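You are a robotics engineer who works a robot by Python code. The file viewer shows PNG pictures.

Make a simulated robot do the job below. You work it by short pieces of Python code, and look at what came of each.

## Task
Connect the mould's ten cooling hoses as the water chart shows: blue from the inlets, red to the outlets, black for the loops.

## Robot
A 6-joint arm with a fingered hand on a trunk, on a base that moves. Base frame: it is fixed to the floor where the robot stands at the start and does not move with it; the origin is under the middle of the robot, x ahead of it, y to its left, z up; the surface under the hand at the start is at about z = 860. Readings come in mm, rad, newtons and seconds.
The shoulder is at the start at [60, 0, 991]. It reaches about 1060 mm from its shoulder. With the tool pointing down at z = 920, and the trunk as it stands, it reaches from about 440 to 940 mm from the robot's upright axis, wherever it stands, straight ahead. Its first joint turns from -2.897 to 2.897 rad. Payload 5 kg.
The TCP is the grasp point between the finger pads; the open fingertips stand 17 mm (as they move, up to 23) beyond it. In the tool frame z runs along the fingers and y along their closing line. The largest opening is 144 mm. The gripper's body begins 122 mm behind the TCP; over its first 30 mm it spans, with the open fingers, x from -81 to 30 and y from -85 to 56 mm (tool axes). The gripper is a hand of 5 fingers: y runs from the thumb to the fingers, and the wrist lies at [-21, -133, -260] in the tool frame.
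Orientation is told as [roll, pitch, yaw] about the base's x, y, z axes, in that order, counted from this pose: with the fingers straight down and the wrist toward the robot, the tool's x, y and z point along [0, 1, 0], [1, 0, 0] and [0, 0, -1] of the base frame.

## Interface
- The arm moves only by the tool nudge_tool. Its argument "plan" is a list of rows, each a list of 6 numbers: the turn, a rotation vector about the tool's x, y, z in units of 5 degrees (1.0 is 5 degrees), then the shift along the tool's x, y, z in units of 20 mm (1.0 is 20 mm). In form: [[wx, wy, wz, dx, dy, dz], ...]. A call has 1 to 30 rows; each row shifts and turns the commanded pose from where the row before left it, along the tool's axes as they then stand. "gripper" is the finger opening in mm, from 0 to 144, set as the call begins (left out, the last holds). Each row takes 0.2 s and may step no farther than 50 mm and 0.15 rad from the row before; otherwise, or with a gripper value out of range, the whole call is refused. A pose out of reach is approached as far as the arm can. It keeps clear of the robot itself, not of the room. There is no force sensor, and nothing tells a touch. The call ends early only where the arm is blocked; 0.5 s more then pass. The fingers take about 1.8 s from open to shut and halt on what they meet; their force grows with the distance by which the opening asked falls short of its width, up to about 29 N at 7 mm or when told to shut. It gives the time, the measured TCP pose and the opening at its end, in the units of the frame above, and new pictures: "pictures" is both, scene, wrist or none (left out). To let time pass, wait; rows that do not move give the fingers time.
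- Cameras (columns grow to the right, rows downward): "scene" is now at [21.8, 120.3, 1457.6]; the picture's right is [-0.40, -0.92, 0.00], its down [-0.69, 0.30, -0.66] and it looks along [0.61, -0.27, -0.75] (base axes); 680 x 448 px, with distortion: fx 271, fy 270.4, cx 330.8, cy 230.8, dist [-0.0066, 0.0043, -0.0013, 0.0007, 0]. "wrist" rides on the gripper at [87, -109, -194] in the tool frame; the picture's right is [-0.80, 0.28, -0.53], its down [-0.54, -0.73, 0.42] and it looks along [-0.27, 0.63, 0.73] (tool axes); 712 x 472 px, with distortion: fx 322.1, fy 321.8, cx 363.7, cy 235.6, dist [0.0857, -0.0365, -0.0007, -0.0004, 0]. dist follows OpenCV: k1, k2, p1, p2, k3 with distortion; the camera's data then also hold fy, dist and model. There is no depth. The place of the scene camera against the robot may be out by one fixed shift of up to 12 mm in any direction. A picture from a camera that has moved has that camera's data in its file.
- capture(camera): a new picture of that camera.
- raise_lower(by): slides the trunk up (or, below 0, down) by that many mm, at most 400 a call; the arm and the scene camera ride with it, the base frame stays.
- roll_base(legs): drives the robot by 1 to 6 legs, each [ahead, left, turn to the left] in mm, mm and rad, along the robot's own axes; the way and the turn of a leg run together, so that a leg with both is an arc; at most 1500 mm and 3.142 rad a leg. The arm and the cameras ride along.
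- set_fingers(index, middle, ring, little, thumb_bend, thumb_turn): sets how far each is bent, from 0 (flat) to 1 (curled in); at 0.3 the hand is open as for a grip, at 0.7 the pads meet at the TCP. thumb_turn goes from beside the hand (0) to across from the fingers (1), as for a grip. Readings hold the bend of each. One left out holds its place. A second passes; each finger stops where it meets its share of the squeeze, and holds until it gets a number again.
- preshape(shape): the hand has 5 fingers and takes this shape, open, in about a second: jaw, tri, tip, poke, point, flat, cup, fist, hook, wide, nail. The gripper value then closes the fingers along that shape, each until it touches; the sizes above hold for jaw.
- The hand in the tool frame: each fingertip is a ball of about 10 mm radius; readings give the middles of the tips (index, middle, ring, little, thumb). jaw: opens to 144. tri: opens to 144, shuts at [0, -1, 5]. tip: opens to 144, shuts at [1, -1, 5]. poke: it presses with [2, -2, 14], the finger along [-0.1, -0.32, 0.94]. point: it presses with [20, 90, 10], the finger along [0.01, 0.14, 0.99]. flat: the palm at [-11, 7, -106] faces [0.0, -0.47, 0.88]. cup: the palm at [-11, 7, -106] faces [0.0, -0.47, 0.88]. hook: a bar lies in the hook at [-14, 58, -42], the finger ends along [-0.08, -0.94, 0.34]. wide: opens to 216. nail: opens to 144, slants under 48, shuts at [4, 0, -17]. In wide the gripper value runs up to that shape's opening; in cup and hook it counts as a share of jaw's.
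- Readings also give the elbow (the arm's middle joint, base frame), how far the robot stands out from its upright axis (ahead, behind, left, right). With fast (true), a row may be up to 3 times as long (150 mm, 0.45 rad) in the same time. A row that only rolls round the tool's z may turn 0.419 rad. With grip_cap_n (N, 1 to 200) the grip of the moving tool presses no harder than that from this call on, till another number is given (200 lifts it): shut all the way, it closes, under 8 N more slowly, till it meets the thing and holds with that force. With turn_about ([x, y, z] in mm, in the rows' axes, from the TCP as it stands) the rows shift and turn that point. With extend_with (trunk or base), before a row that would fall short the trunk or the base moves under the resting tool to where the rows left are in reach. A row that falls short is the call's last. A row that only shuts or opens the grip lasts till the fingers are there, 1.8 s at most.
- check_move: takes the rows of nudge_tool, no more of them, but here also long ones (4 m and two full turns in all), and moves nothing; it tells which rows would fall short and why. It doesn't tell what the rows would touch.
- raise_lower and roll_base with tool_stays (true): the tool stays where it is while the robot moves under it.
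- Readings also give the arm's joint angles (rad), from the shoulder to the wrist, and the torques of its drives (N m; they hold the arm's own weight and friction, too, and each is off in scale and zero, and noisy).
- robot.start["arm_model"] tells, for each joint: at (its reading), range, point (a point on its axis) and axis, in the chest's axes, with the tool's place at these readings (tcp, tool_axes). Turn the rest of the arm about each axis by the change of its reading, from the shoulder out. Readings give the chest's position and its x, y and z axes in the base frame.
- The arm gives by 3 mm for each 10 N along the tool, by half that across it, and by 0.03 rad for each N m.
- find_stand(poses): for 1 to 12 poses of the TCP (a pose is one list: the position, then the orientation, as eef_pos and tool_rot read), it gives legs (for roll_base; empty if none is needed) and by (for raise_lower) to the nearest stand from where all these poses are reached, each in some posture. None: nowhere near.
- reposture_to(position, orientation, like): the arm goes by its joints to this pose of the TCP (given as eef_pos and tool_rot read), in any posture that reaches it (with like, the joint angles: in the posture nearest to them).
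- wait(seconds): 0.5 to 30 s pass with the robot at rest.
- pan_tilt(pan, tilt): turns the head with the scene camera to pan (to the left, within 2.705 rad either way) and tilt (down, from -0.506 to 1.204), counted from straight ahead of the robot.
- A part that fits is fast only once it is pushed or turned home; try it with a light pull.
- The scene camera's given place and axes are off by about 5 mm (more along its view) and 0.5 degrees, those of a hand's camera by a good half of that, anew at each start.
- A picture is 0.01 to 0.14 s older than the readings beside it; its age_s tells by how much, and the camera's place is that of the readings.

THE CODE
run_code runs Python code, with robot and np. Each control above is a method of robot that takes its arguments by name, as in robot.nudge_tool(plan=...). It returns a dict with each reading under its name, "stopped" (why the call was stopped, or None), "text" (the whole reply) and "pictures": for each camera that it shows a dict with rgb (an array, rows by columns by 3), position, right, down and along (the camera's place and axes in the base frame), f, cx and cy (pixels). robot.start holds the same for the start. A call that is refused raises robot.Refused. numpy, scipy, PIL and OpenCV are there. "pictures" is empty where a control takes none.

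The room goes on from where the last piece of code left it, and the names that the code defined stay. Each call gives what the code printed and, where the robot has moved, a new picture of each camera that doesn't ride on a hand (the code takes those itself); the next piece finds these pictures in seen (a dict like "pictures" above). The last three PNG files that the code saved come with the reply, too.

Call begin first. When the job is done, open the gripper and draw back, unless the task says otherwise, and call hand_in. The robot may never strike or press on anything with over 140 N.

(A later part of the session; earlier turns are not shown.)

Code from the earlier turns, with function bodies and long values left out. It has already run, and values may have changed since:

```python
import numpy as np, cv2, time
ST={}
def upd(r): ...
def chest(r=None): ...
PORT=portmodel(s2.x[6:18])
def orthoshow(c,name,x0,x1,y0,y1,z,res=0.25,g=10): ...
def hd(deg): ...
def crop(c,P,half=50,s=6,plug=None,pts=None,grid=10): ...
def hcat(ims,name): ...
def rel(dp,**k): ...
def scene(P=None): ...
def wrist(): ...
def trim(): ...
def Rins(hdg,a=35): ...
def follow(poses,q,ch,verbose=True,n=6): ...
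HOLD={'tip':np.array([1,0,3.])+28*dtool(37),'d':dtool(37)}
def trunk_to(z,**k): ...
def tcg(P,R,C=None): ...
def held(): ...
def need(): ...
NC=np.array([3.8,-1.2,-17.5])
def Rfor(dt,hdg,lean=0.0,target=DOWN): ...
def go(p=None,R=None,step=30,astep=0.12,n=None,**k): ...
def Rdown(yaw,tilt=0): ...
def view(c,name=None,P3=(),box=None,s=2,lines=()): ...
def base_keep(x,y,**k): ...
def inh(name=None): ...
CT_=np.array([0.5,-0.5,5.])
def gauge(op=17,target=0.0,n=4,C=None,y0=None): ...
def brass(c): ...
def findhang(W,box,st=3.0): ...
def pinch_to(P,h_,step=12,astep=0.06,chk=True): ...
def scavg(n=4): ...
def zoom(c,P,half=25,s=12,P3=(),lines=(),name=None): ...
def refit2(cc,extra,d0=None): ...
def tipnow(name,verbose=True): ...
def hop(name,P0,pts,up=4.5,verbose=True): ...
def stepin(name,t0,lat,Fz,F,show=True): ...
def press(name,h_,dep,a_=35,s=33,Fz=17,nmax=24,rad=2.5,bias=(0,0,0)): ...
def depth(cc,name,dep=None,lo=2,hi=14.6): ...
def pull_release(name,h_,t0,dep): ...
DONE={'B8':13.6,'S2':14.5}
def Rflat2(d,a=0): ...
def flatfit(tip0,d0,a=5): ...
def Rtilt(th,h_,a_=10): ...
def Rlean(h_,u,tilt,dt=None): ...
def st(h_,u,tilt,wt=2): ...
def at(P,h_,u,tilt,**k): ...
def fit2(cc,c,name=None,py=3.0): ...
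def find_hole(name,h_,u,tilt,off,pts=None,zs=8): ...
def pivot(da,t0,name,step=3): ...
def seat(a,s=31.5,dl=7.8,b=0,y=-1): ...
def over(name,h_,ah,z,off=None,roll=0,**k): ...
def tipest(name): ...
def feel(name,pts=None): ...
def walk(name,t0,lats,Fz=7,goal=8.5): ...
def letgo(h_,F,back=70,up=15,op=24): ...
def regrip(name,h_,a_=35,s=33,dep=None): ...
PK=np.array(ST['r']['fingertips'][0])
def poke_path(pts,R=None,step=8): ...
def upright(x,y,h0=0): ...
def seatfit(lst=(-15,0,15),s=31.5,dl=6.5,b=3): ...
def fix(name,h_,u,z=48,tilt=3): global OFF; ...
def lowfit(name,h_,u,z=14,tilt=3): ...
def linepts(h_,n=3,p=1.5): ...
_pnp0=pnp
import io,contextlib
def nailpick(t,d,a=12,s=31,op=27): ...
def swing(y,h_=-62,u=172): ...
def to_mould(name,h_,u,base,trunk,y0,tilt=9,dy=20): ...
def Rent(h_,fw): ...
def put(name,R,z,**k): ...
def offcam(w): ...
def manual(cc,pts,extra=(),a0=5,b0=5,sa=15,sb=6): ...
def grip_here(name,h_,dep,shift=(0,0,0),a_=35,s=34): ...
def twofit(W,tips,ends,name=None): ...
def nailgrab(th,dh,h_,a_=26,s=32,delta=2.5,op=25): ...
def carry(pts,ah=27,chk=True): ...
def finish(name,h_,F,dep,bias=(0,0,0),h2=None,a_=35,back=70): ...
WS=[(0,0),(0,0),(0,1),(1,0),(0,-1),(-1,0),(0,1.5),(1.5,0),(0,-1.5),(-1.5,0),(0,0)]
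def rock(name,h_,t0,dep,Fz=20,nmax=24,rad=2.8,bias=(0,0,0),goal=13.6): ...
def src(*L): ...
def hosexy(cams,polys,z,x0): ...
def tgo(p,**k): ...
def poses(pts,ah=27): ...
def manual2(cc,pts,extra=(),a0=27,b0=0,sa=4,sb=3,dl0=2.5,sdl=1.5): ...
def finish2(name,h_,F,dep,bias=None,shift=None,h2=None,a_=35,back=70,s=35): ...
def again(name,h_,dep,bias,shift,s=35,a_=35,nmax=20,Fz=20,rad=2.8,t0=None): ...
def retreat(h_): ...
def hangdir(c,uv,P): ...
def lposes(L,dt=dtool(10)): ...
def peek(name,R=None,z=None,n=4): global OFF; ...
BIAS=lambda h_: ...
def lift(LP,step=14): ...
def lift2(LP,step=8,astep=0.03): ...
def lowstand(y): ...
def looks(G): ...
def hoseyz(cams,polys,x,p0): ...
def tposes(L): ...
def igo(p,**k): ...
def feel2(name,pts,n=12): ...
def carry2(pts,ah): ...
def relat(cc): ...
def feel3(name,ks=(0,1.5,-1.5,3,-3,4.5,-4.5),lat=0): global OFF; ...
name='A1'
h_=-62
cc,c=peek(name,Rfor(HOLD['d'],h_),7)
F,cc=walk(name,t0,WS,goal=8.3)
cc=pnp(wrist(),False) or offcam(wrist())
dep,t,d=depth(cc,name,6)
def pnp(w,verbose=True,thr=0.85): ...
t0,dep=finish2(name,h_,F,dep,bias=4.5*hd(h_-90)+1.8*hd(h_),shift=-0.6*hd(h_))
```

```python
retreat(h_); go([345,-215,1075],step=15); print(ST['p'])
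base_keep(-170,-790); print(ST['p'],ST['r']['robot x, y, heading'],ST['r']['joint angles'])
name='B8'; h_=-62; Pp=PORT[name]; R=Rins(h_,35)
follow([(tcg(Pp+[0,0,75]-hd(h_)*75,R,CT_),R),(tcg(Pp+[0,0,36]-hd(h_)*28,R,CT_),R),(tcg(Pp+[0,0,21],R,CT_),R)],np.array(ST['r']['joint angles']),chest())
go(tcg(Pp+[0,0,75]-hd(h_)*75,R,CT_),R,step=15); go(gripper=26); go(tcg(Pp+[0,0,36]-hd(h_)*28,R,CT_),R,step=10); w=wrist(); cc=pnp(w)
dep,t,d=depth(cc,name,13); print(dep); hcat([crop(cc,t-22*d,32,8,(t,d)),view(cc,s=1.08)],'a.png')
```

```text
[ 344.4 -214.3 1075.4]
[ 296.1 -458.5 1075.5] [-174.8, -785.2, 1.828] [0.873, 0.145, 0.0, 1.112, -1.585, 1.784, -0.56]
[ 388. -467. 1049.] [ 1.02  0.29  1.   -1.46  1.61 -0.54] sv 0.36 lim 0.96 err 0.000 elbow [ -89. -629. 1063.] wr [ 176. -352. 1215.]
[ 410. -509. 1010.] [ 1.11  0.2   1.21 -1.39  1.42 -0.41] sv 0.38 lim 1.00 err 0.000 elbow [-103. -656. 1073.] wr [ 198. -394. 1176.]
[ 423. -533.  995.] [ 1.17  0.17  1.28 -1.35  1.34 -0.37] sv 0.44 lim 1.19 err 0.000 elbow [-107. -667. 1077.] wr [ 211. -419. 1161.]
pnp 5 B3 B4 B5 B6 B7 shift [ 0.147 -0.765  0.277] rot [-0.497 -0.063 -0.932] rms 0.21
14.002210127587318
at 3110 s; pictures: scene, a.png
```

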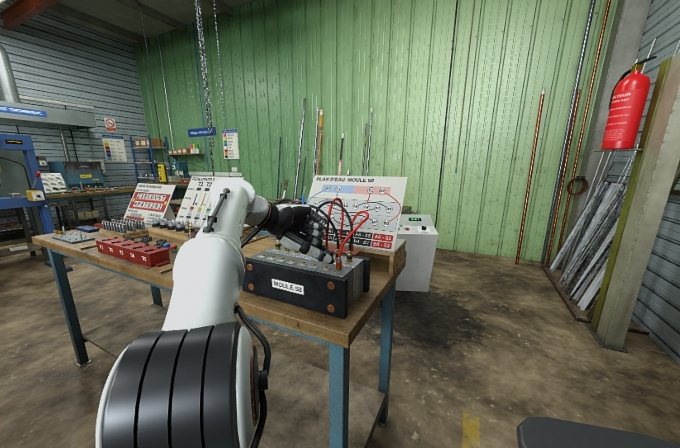

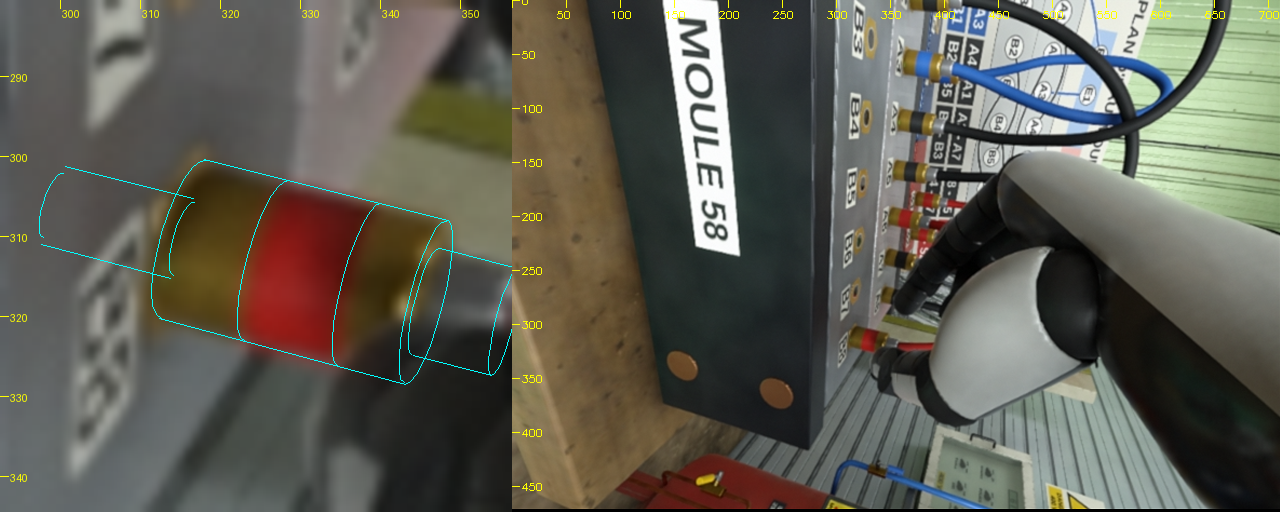

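```python
t0,i0=grip_here(name,h_,dep,shift=-0.6*hd(h_),s=34)
dep,ims=rock(name,h_,t0,dep,bias=4.5*hd(h_-90)+1.8*hd(h_),nmax=10,goal=14.3,Fz=18)
ims.append(pull_release(name,h_,t0,dep)); hcat([i0]+ims,'a.png')
```

```text
trim [ 1.373 -2.152 -1.056] [0.003 0.003 0.001]
B8 [4 5 7] 14.3/14.4 d-0.5 | [ 5  4 11] 14.0/14.5 d-0.3 | [ 6  2 14] 14.5/15.9 d1.8 | [ 2  5 16] 14.6/16.4 d1.7 | [-5  3 17] 14.6/16.6 d1.7
pull [ 2.3  4.  -6.6] depth 14.7
B8 free: depth 14.0
at 3121 s; pictures: scene, a.png
```

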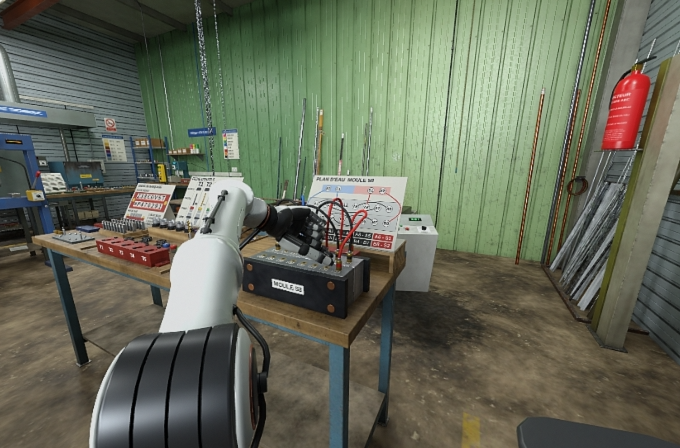

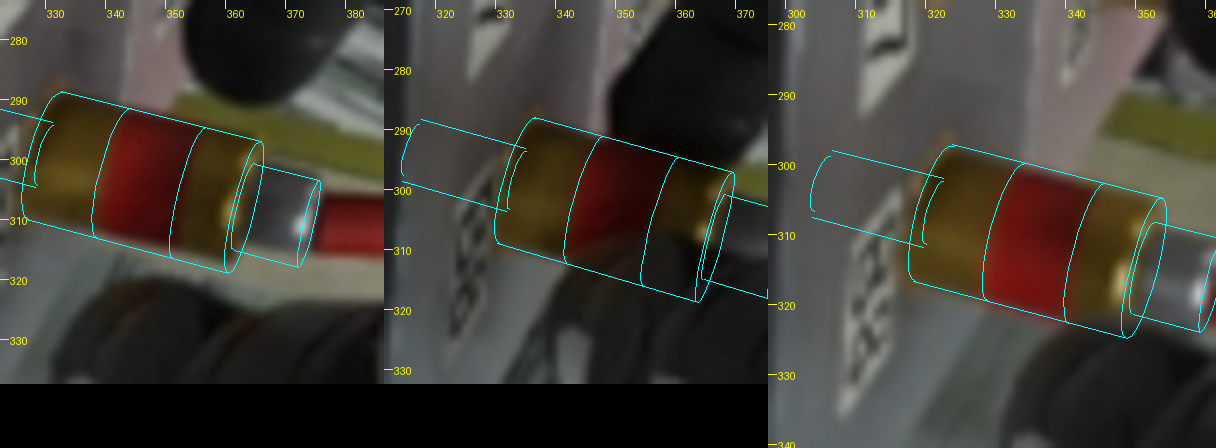

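```python
DONE['B8']=14.6
rel(-60*hd(h_)+[0,0,20],step=10); rel([-40,20,60],step=15); print(ST['p'])
def topick():
    base_keep(-140,-290); trunk_to(738); print(ST['p'],ST['r']['robot x, y, heading'])
topick()
go([400,-20,1100],Rins(-20,45),step=25,astep=0.1); upd(robot.preshape(shape='poke')); go([400,-110,1050],Rdown(10,15),step=25,astep=0.1); w=wrist()
orthoshow(w,'a.png',290,520,-240,0,869,0.3,20)
```

```text
[ 338.  -436.2 1086.9]
[ 364.9   64.  1089.7] [-144.9, -282.9, 1.829]
at 3135 s; pictures: scene, a.png
```

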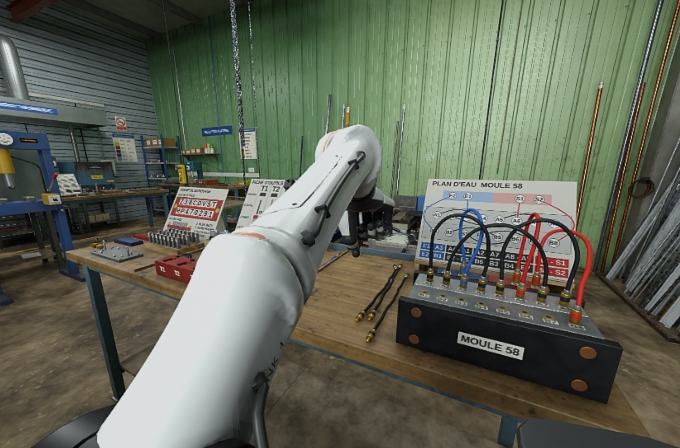

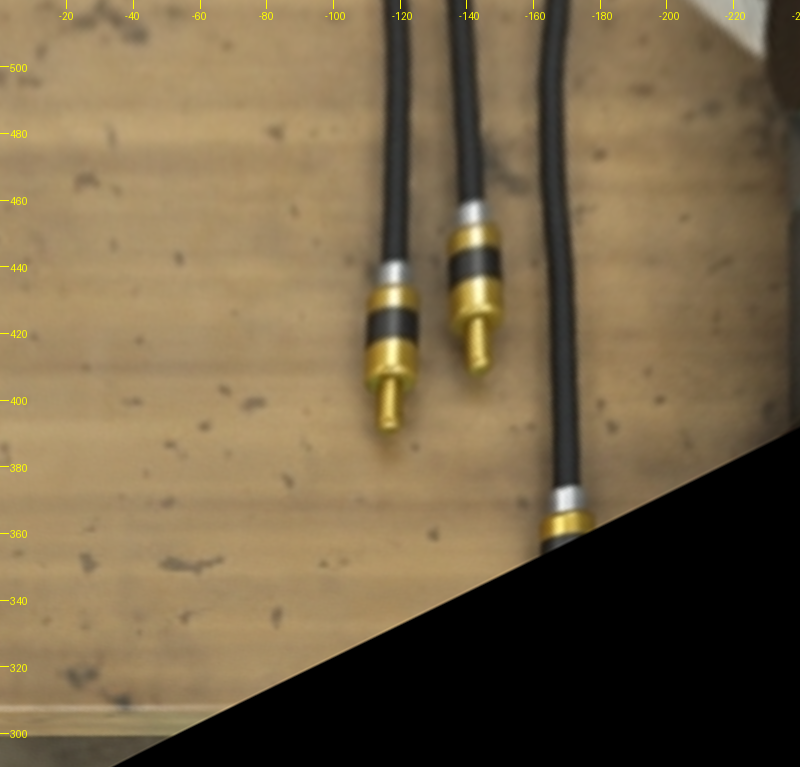

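```python
RP=Rdown(80,0)
go(np.array([395,-135,930])-RP@PK,RP,step=25,astep=0.1); trim()
poke_path([(395,-135,885),(395,-135,874)],step=8); poke_path([(399,-110,874),(400,-118,874),(418,-118,874.5),(426,-100,874.5),(428,-50,874.5)],step=6); poke_path([(428,-58,876),(428,-58,930)],step=12)
go([420,-50,1050],Rdown(10,15),step=25,astep=0.1); upd(robot.preshape(shape='nail')); go(gripper=30); w=wrist()
orthoshow(w,'a.png',310,540,-190,50,869,0.3,20)
```

```text
trim [ 0.183 -0.891 -0.546] [ 0.004 -0.002  0.   ]
at 3158 s; pictures: scene, a.png
```

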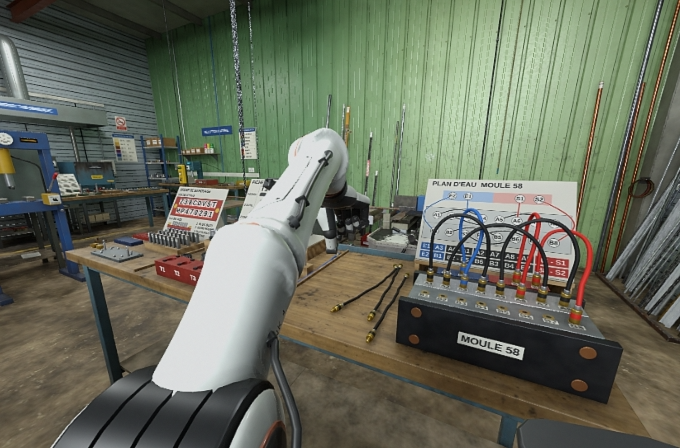

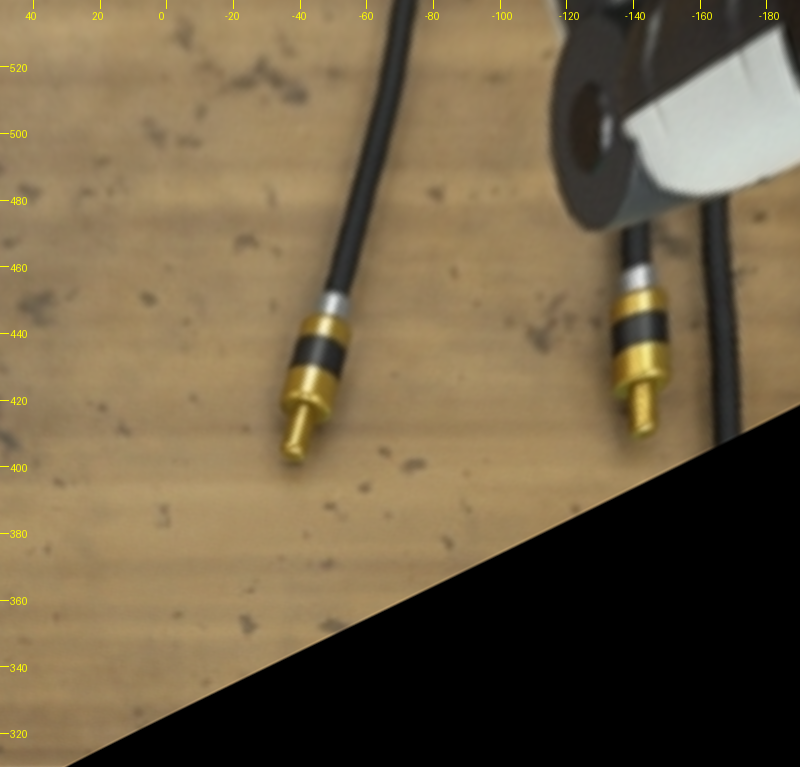

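```python
t,d=flatfit([403,-37.5],[-0.965,0.26,0],8); print(t,d)
def mkLP(g): return [([g[0]-2,(g[1]+45)/2,905],90,-21,-21),([420,45,950],86,-14,-27),([430,44,1030],78,14,-29),([448,30,1130],72,24,-34),([455,22,1230],68,0,-56),([450,20,1265],61,-29,-88),([455,20,1270],48,-45,-124),([455,20,1270],44,-50,-144)]
LP=mkLP(t-31*d); Rp=Rflat2(d,12)
o=follow([(tcg(t-31*d,Rp,NC),Rp)]+lposes(LP),np.array(ST['r']['joint angles']),chest(),verbose=False); print([round(float(x_[1]),2) for x_ in o],max(x_[3] for x_ in o))
im=nailpick(t,d)
```

```text
fit tip [401.836 -37.715 869.002] d [-0.967  0.255 -0.   ] rms 0.39 sd [0.123 0.196 0.071 0.013 0.002]
[401.836 -37.715 869.002] [-0.967  0.255 -0.   ]
[0.26, 0.31, 0.33, 0.46, 0.49, 0.34, 0.23, 0.28, 0.39] 6.867038845563048e-06
trim [-0.445  1.247 -0.97 ] [-0.003  0.005 -0.001]
stop z 850.5923525620509 F [-2.366 -1.563  4.711] lag [0.699 0.273 2.677] tips [439.153 -20.886 869.351 427.823 -69.202 872.101]
sep 32.599999999999994
a 9.2 b -3.2 s 30.5 delta 3.1 sep 30.3 tips [  5.   12.7 -16.2   2.6 -17.6 -18.5]
at 3173 s; pictures: scene, a.png, b.png
```

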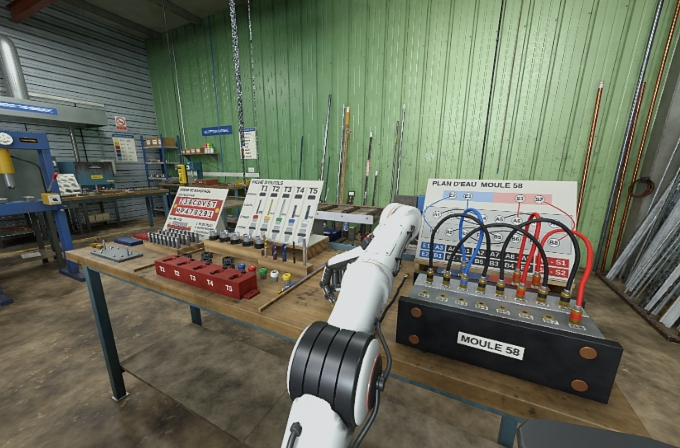

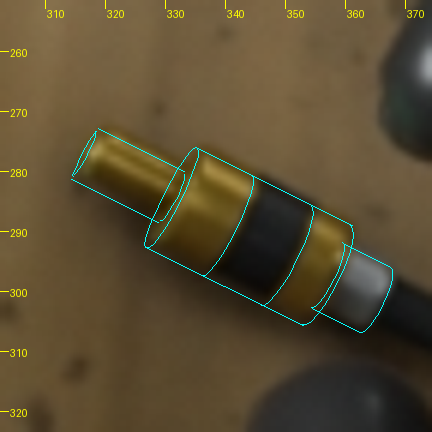

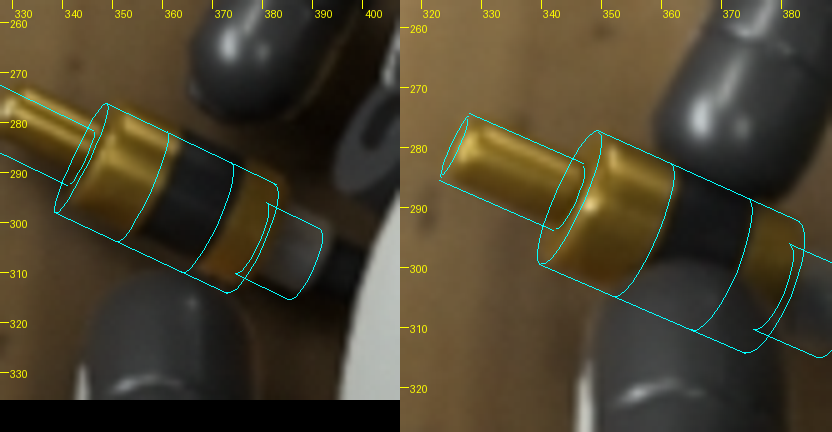

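```python
c=scene(np.array([450,-30,1080.])); lift(LP)
```

```text
90 sep 31.1 | 86 sep 31.4 | 78 sep 28.9 | 72 sep 29.4 | 68 sep 28.3 | 61 sep 28.3 | 48 sep 28.3 | 44 sep 28.7 | 
in hand: tip [34.752  4.056 -9.376] a 3.6 b 9.5 s 31.8 off [-0.391  0.002  6.125] lean [-32.7 -32.4]
at 3191 s; pictures: scene, a.png, b.png
```

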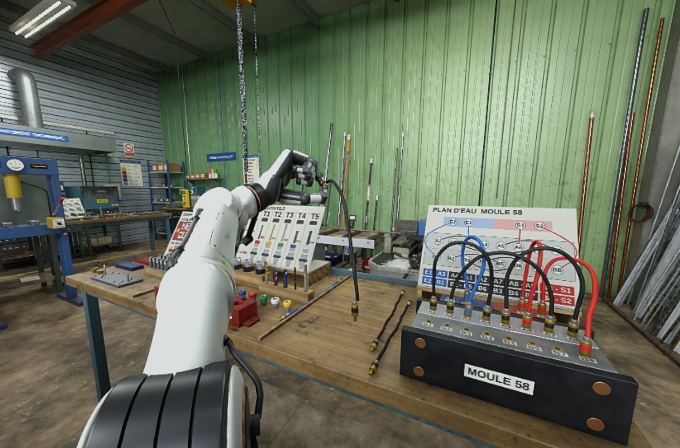

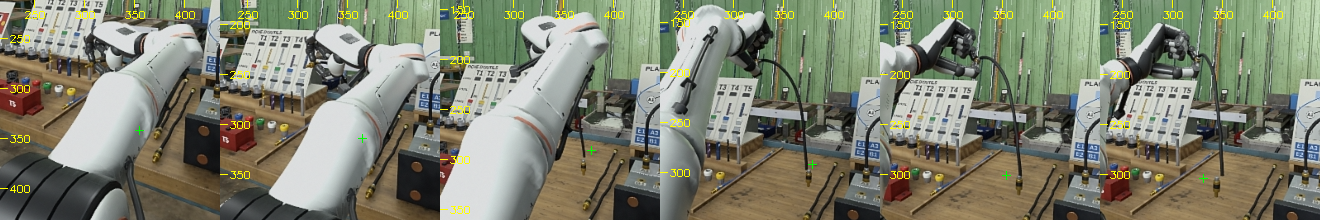

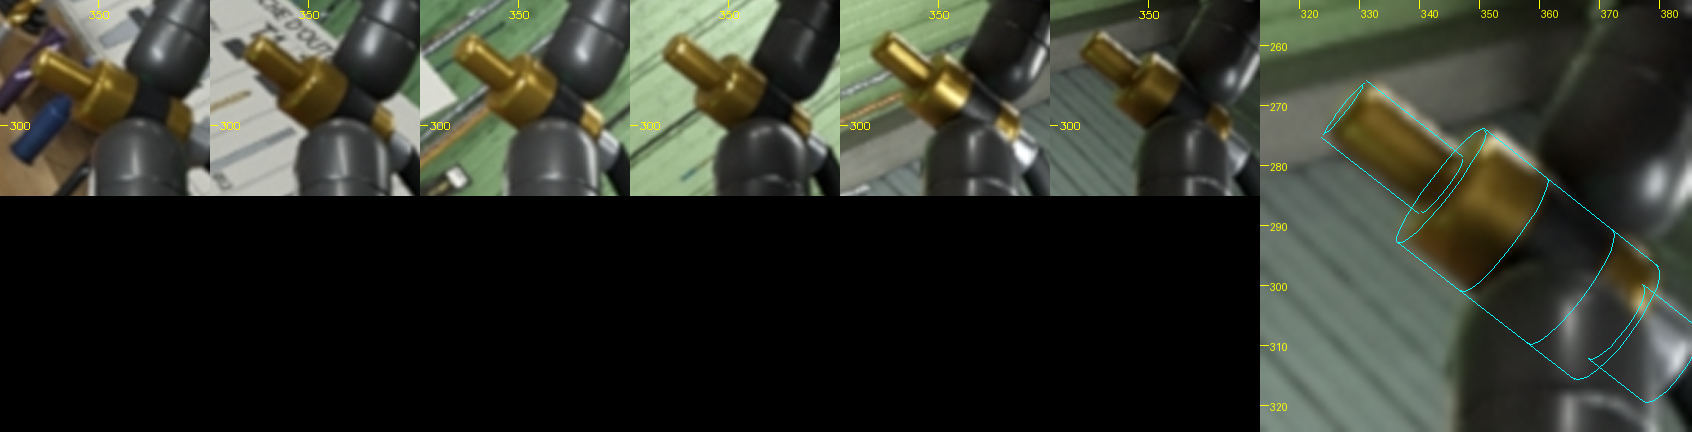

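```python
lift2([([455,20,1270],43,-52,-158),([455,20,1265],38,-55,-170)])
```

```text
43 -158 sep 28.6 in hand: tip [32.026  3.138  2.248] a 21.3 b 6.8 s 33.8 off [-2.997  0.364  7.555] lean [-45.   -8.7]
38 -170 sep 28.5 in hand: tip [30.803  2.523  4.463] a 25.6 b 5.2 s 34.0 off [-3.571  0.658  7.318] lean [-44.3   4. ]
at 3201 s; pictures: scene, a.png, b.png
```

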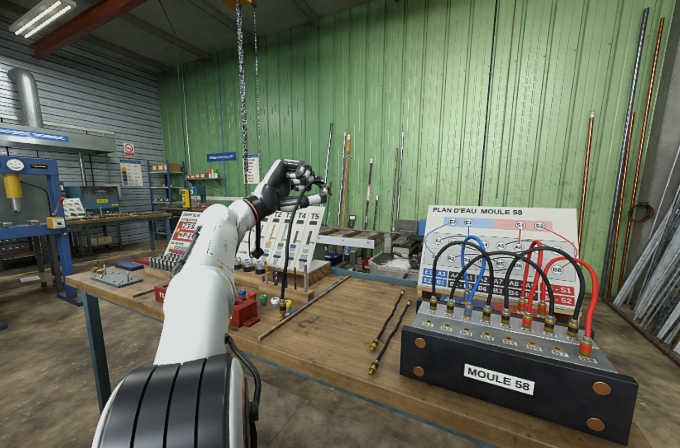

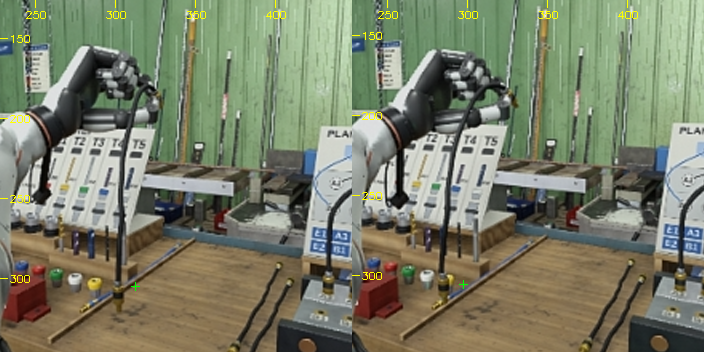

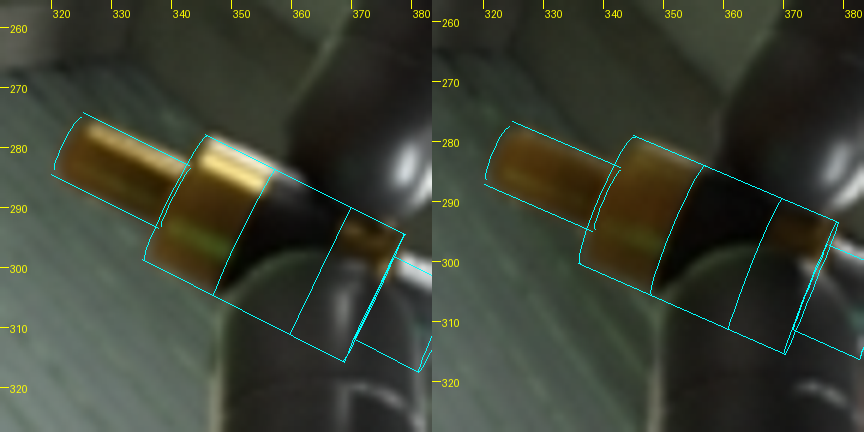

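```python
name='B7'; h_=-62; u=-160
at([440,0,1200],h_,-165,16); at([385,-15,1160],h_,u,12); w,im=seatfit(np.arange(12,37,4),s=34,dl=7.5); im.save('b.png')
base_keep(-175,-745); need(); print(ST['p'],ST['r']['robot x, y, heading'])
Pp=PORT[name]
at([385,Pp[1]+15,1100],h_,u,9); at([400,Pp[1]+15,1030],h_,u,7); at([Pp[0],Pp[1]+5,1015],h_,u,5); print(held())
c=scene(Pp+[0,0,20]); trim(); cc,c=peek(name)
```

```text
in hand: tip [27.345  2.043 10.62 ] a 35.2 b 5.8 s 35.6 off [-5.395 -0.324  7.703] lean [-16.7   3.9]
[ 349.4 -476.4 1189.2] [-177.2, -739.1, 1.836]
28.400000000000002
trim [ 2.004 -0.586  1.161] [ 0.001 -0.003  0.001]
pnp 5 B3 B4 B5 B6 B7 shift [ 0.812 -0.694 -0.237] rot [ 0.247 -0.049 -0.617] rms 0.07
tip-port [-0.1  3.5 43.5] lean [-4.4 -1.5] px [322.6 287.6] [340.4 293.8] scene col [np.float64(334.6), np.float64(334.5)] port col 335.7
at 3222 s; pictures: scene, b.png, a.png
```

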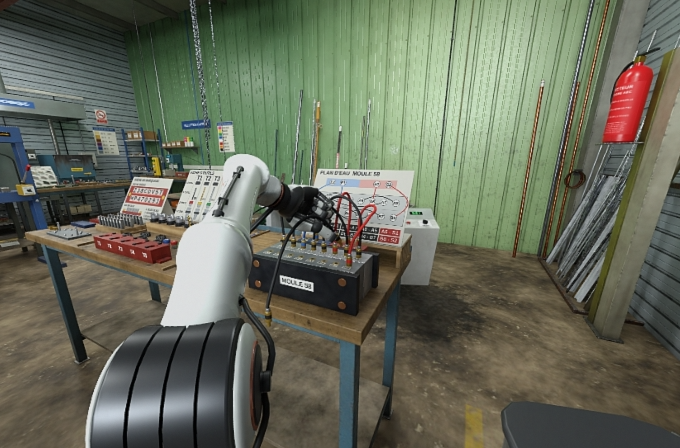

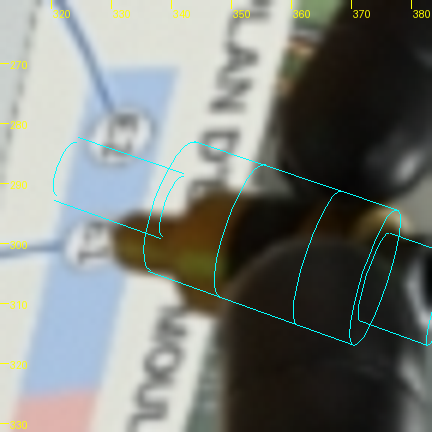

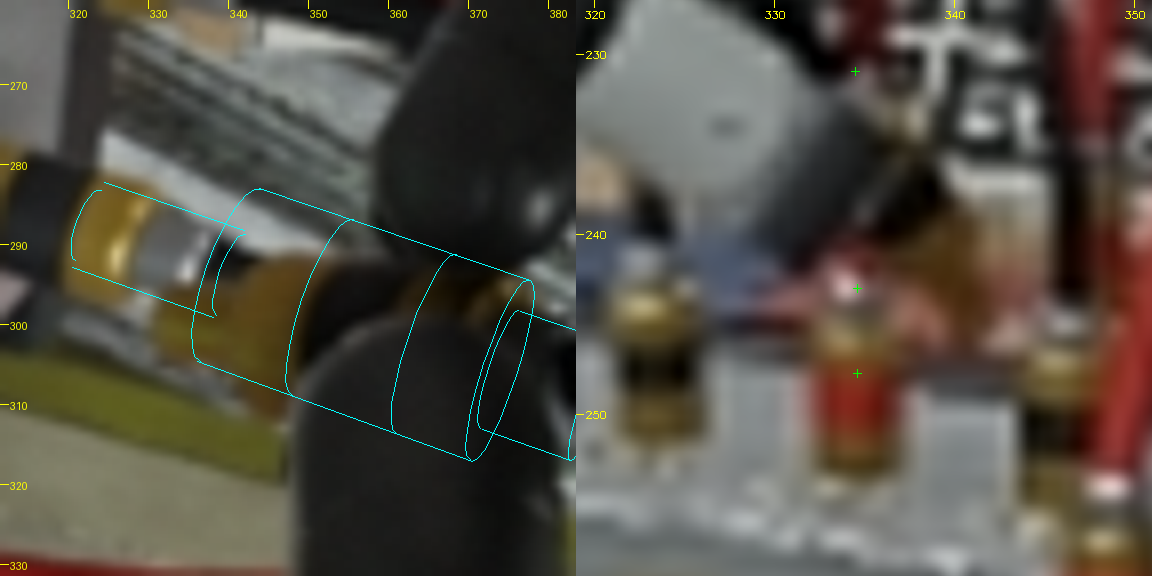

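```python
t,d=manual2(cc,[(0,(333.5,301.2)),(14.2,(346.5,300.6))],[(c,8,340.8),(c,38,337.0)],a0=65,b0=5,sa=15,sb=6,dl0=7.5,sdl=3); print(t-PORT[name],np.degrees(-d[:2]))
hcat([crop(cc,t-20*d,36,8,(t,d)),zoom(c,t-15*d,16,18,[t,t-14*d,t-49*d])],'a.png'); zoom(c,[370,-470,950],85,6,name='b.png'); view(cc,'c.png',s=1.4); print(held(),ST['r']['fingertips'])
```

```text
a,b,s,delta,y [63.5  5.6 42.3 13.3  3.8]
[ 14.538 -13.39   48.225] [-18.681  21.329]
28.400000000000002 [[3.8, 11.8, -13.7], [-11.8, -4.0, -82.2], [-35.4, -5.7, -93.2], [-53.3, -8.6, -100.1], [1.2, -16.6, -16.9]]
at 3222 s; pictures: a.png, b.png, c.png
```

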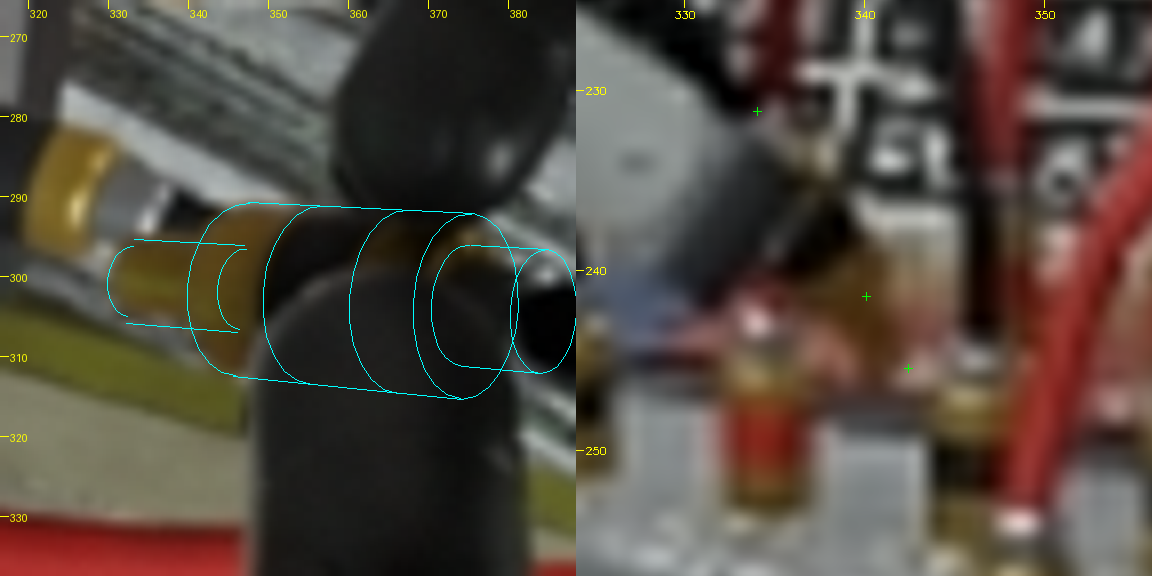

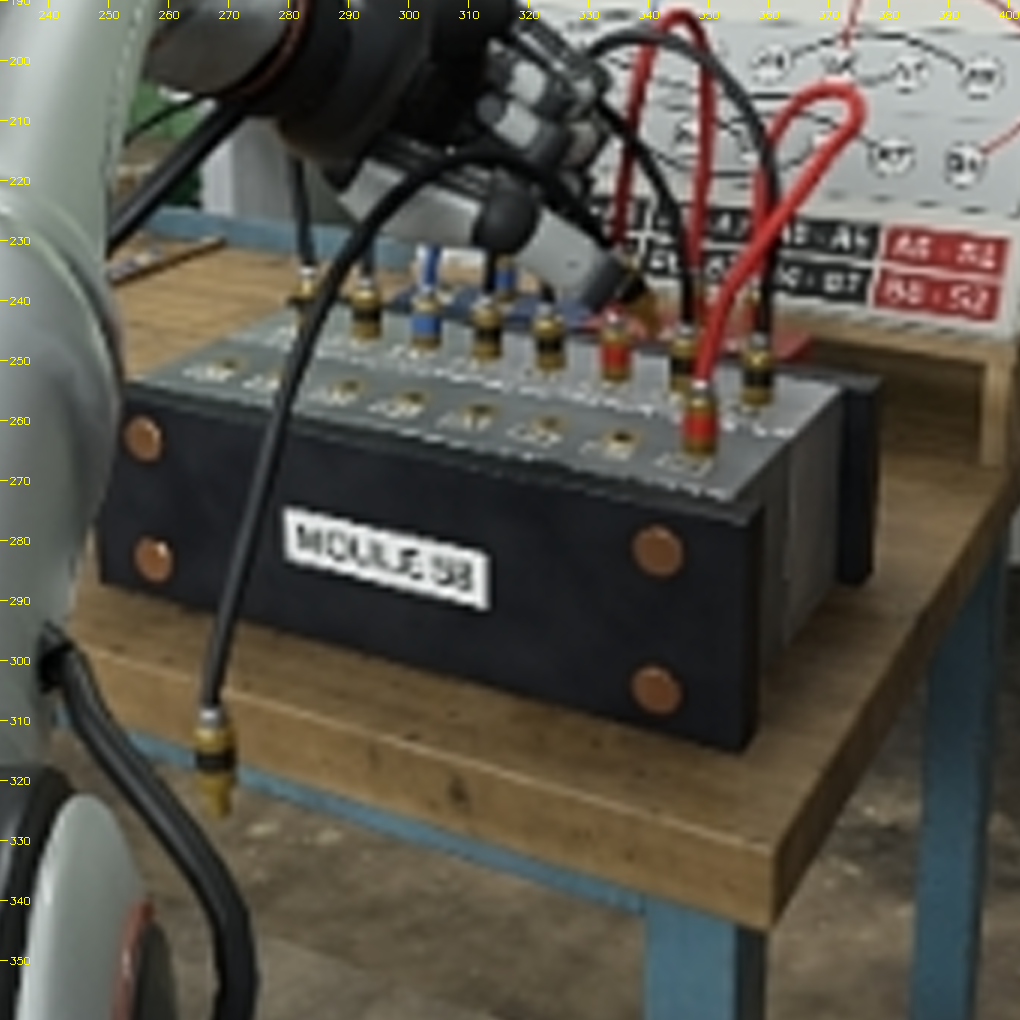

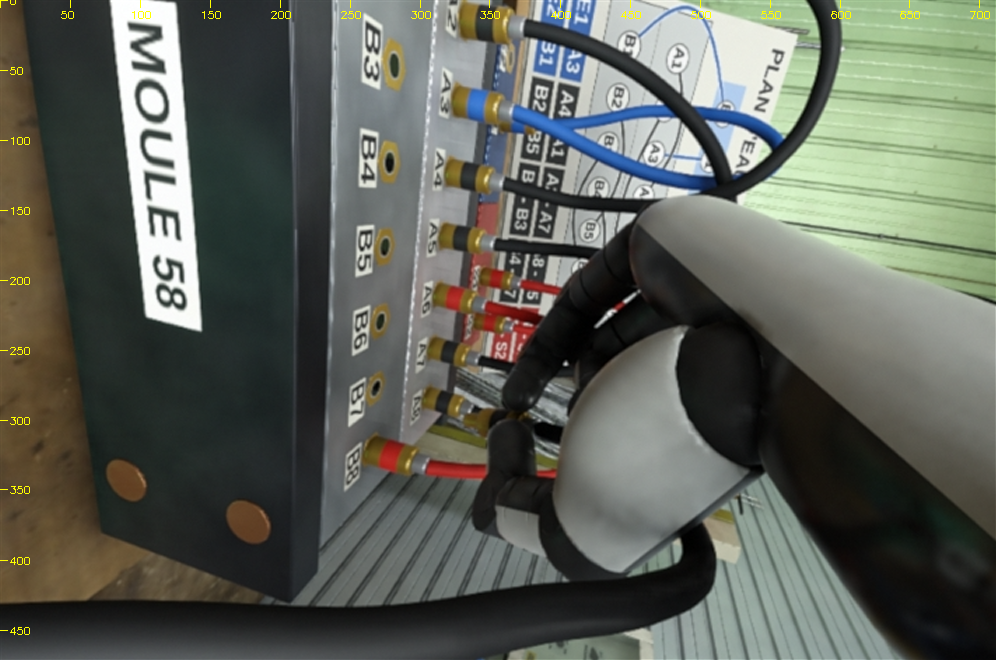

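```python
Rr=Rfor(HOLD['d'],h_); print(ST['r']['joint angles'])
follow([(Pp+[0,5,35]-Rr@HOLD['tip'],Rr),(Pp+[0,0,-8]-Rr@HOLD['tip'],Rr)],np.array(ST['r']['joint angles']),chest())
go(Pp+[0,5,30]-Rr@HOLD['tip'],Rr,step=6,astep=0.03); need(); trim(); cc,c=peek(name); print(held()); zoom(c,[370,-470,950],85,6,name='b.png')
```

```text
[1.213, 0.164, 0.0, 1.182, -1.258, 1.326, -0.555]
[ 421. -494. 1034.] [ 1.44  0.37  0.69 -0.71  1.7  -1.02] sv 0.22 lim 0.66 err 0.000 elbow [ -37. -618. 1054.] wr [ 275. -488. 1288.]
[ 421. -499.  991.] [ 1.45  0.26  0.97 -0.63  1.49 -0.91] sv 0.25 lim 0.71 err 0.000 elbow [ -70. -633. 1070.] wr [ 275. -493. 1245.]
trim [-0.182  0.592 -1.928] [-0.002  0.006  0.002]
pnp 7 B2 B3 B4 B5 B6 B7 E2 shift [ 0.277 -1.405 -0.295] rot [ 0.336 -0.884 -0.34 ] rms 0.07
tip-port [-0.7  3.2 29.7] lean [0.1 0.1] px [332.8 300.7] [346.9 301.6] scene col [np.float64(334.5), np.float64(334.6)] port col 335.6
27.8
at 3228 s; pictures: scene, a.png, b.png
```

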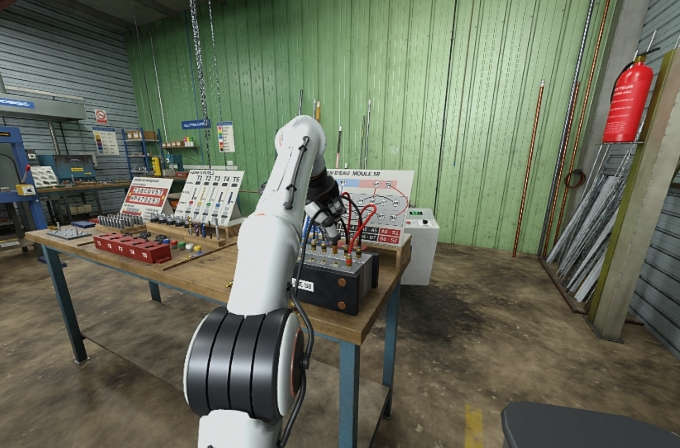

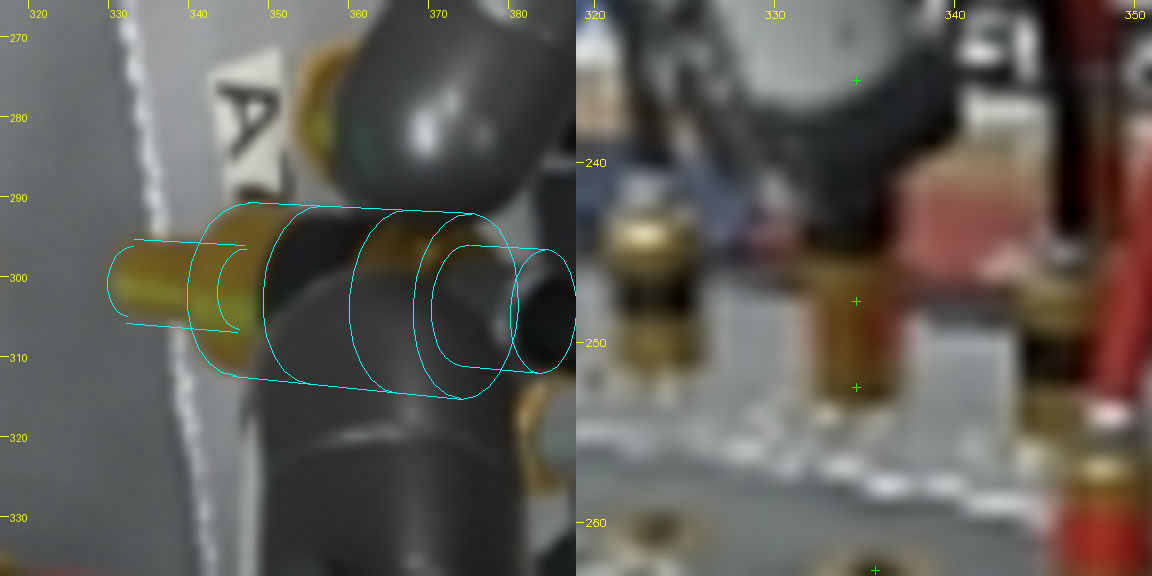

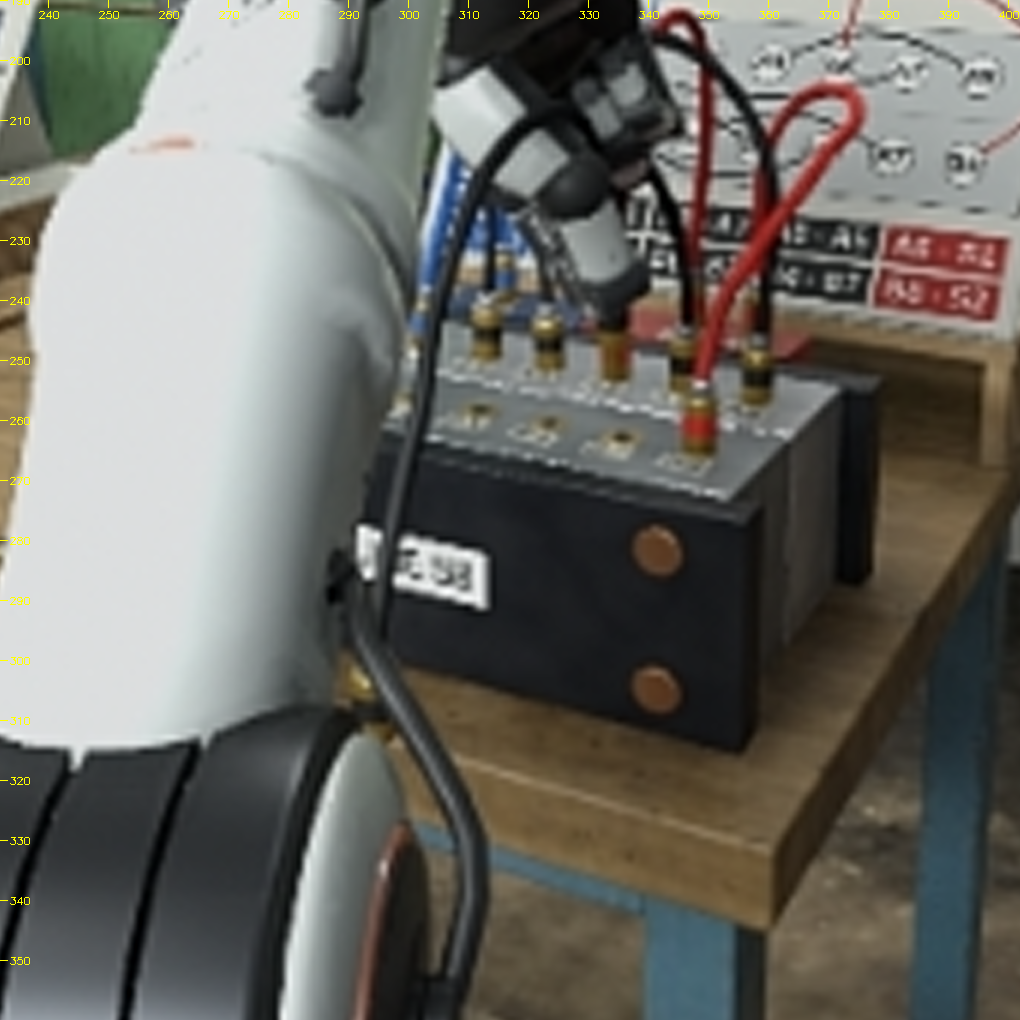

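```python
cc,c=peek(name,Rr,9); print(held())
t0=feel2(name,linepts(h_),n=4)
```

```text
pnp 7 B2 B3 B4 B5 B6 B7 E2 shift [-0.49  -0.839 -0.544] rot [ 0.012 -1.283  0.1  ] rms 0.06
tip-port [0.  0.1 8.6] lean [-0.3 -0. ] px [332.8 300.7] [346.9 301.6] scene col [np.float64(335.6), np.float64(335.7)] port col 335.6
28.0
touch [-0.6  0.2  1.8] [ 0.1 -1.2 -3.7] mean xy [ 0.1 -1. ]
at 3239 s; pictures: scene, a.png
```

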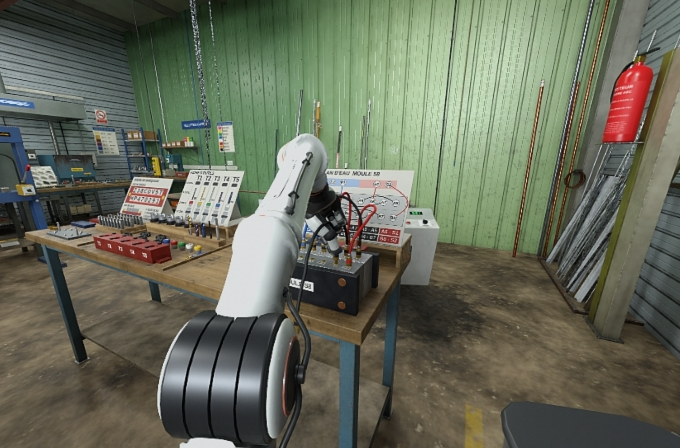

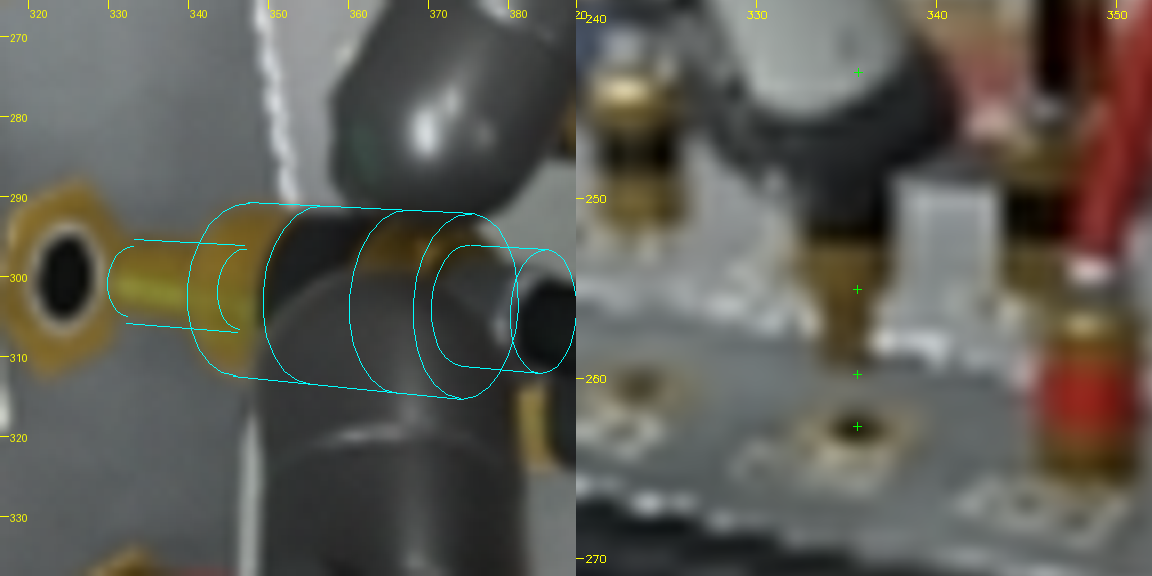

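```python
F,cc=walk(name,t0,WS,goal=8.5)
dep,t,d=depth(cc,name,6); print(dep); c=scavg(3); hcat([crop(cc,t-22*d,40,7,(t,d)),zoom(c,t-25*d,20,14)],'a.png'); zoom(c,[370,-470,950],85,6,name='b.png')
```

```text
[0 0] F [2.  0.7 2.5] tip [-0.2 -1.  -5.3] sep 28.8
[0 0] F [ 1.3 -0.3  4. ] tip [-0.2 -0.8 -5.8] sep 28.8
[0 1] F [ 0.9 -0.9  5. ] tip [-0.1 -0.7 -5.9] sep 28.8
[1 0] F [-0.  -0.1  7.2] tip [ 0.1 -1.1 -6.6] sep 28.8
[ 0 -1] F [1.9 2.  6.5] tip [-0.1 -1.4 -6.8] sep 28.8
[-1  0] F [3.6 0.1 6.3] tip [-0.6 -0.8 -6.9] sep 28.8
[0.  1.5] F [-0.1 -1.1  6.5] tip [-0.8  0.  -6.9] sep 28.8
[1.5 0. ] F [-3.2 -0.3  6.4] tip [ 0.5 -0.7 -7.1] sep 28.4
[ 0.  -1.5] F [2.  2.4 6.4] tip [-0.2 -1.1 -7. ] sep 29.5
[-1.5  0. ] F [ 1.7 -0.2  6.9] tip [-1.  -1.  -7.2] sep 28.5
[0 0] F [ 0.4 -1.   6.7] tip [-1.1 -0.9 -7.2] sep 28.5
7.735885351136972
at 3249 s; pictures: scene, a.png, b.png
```

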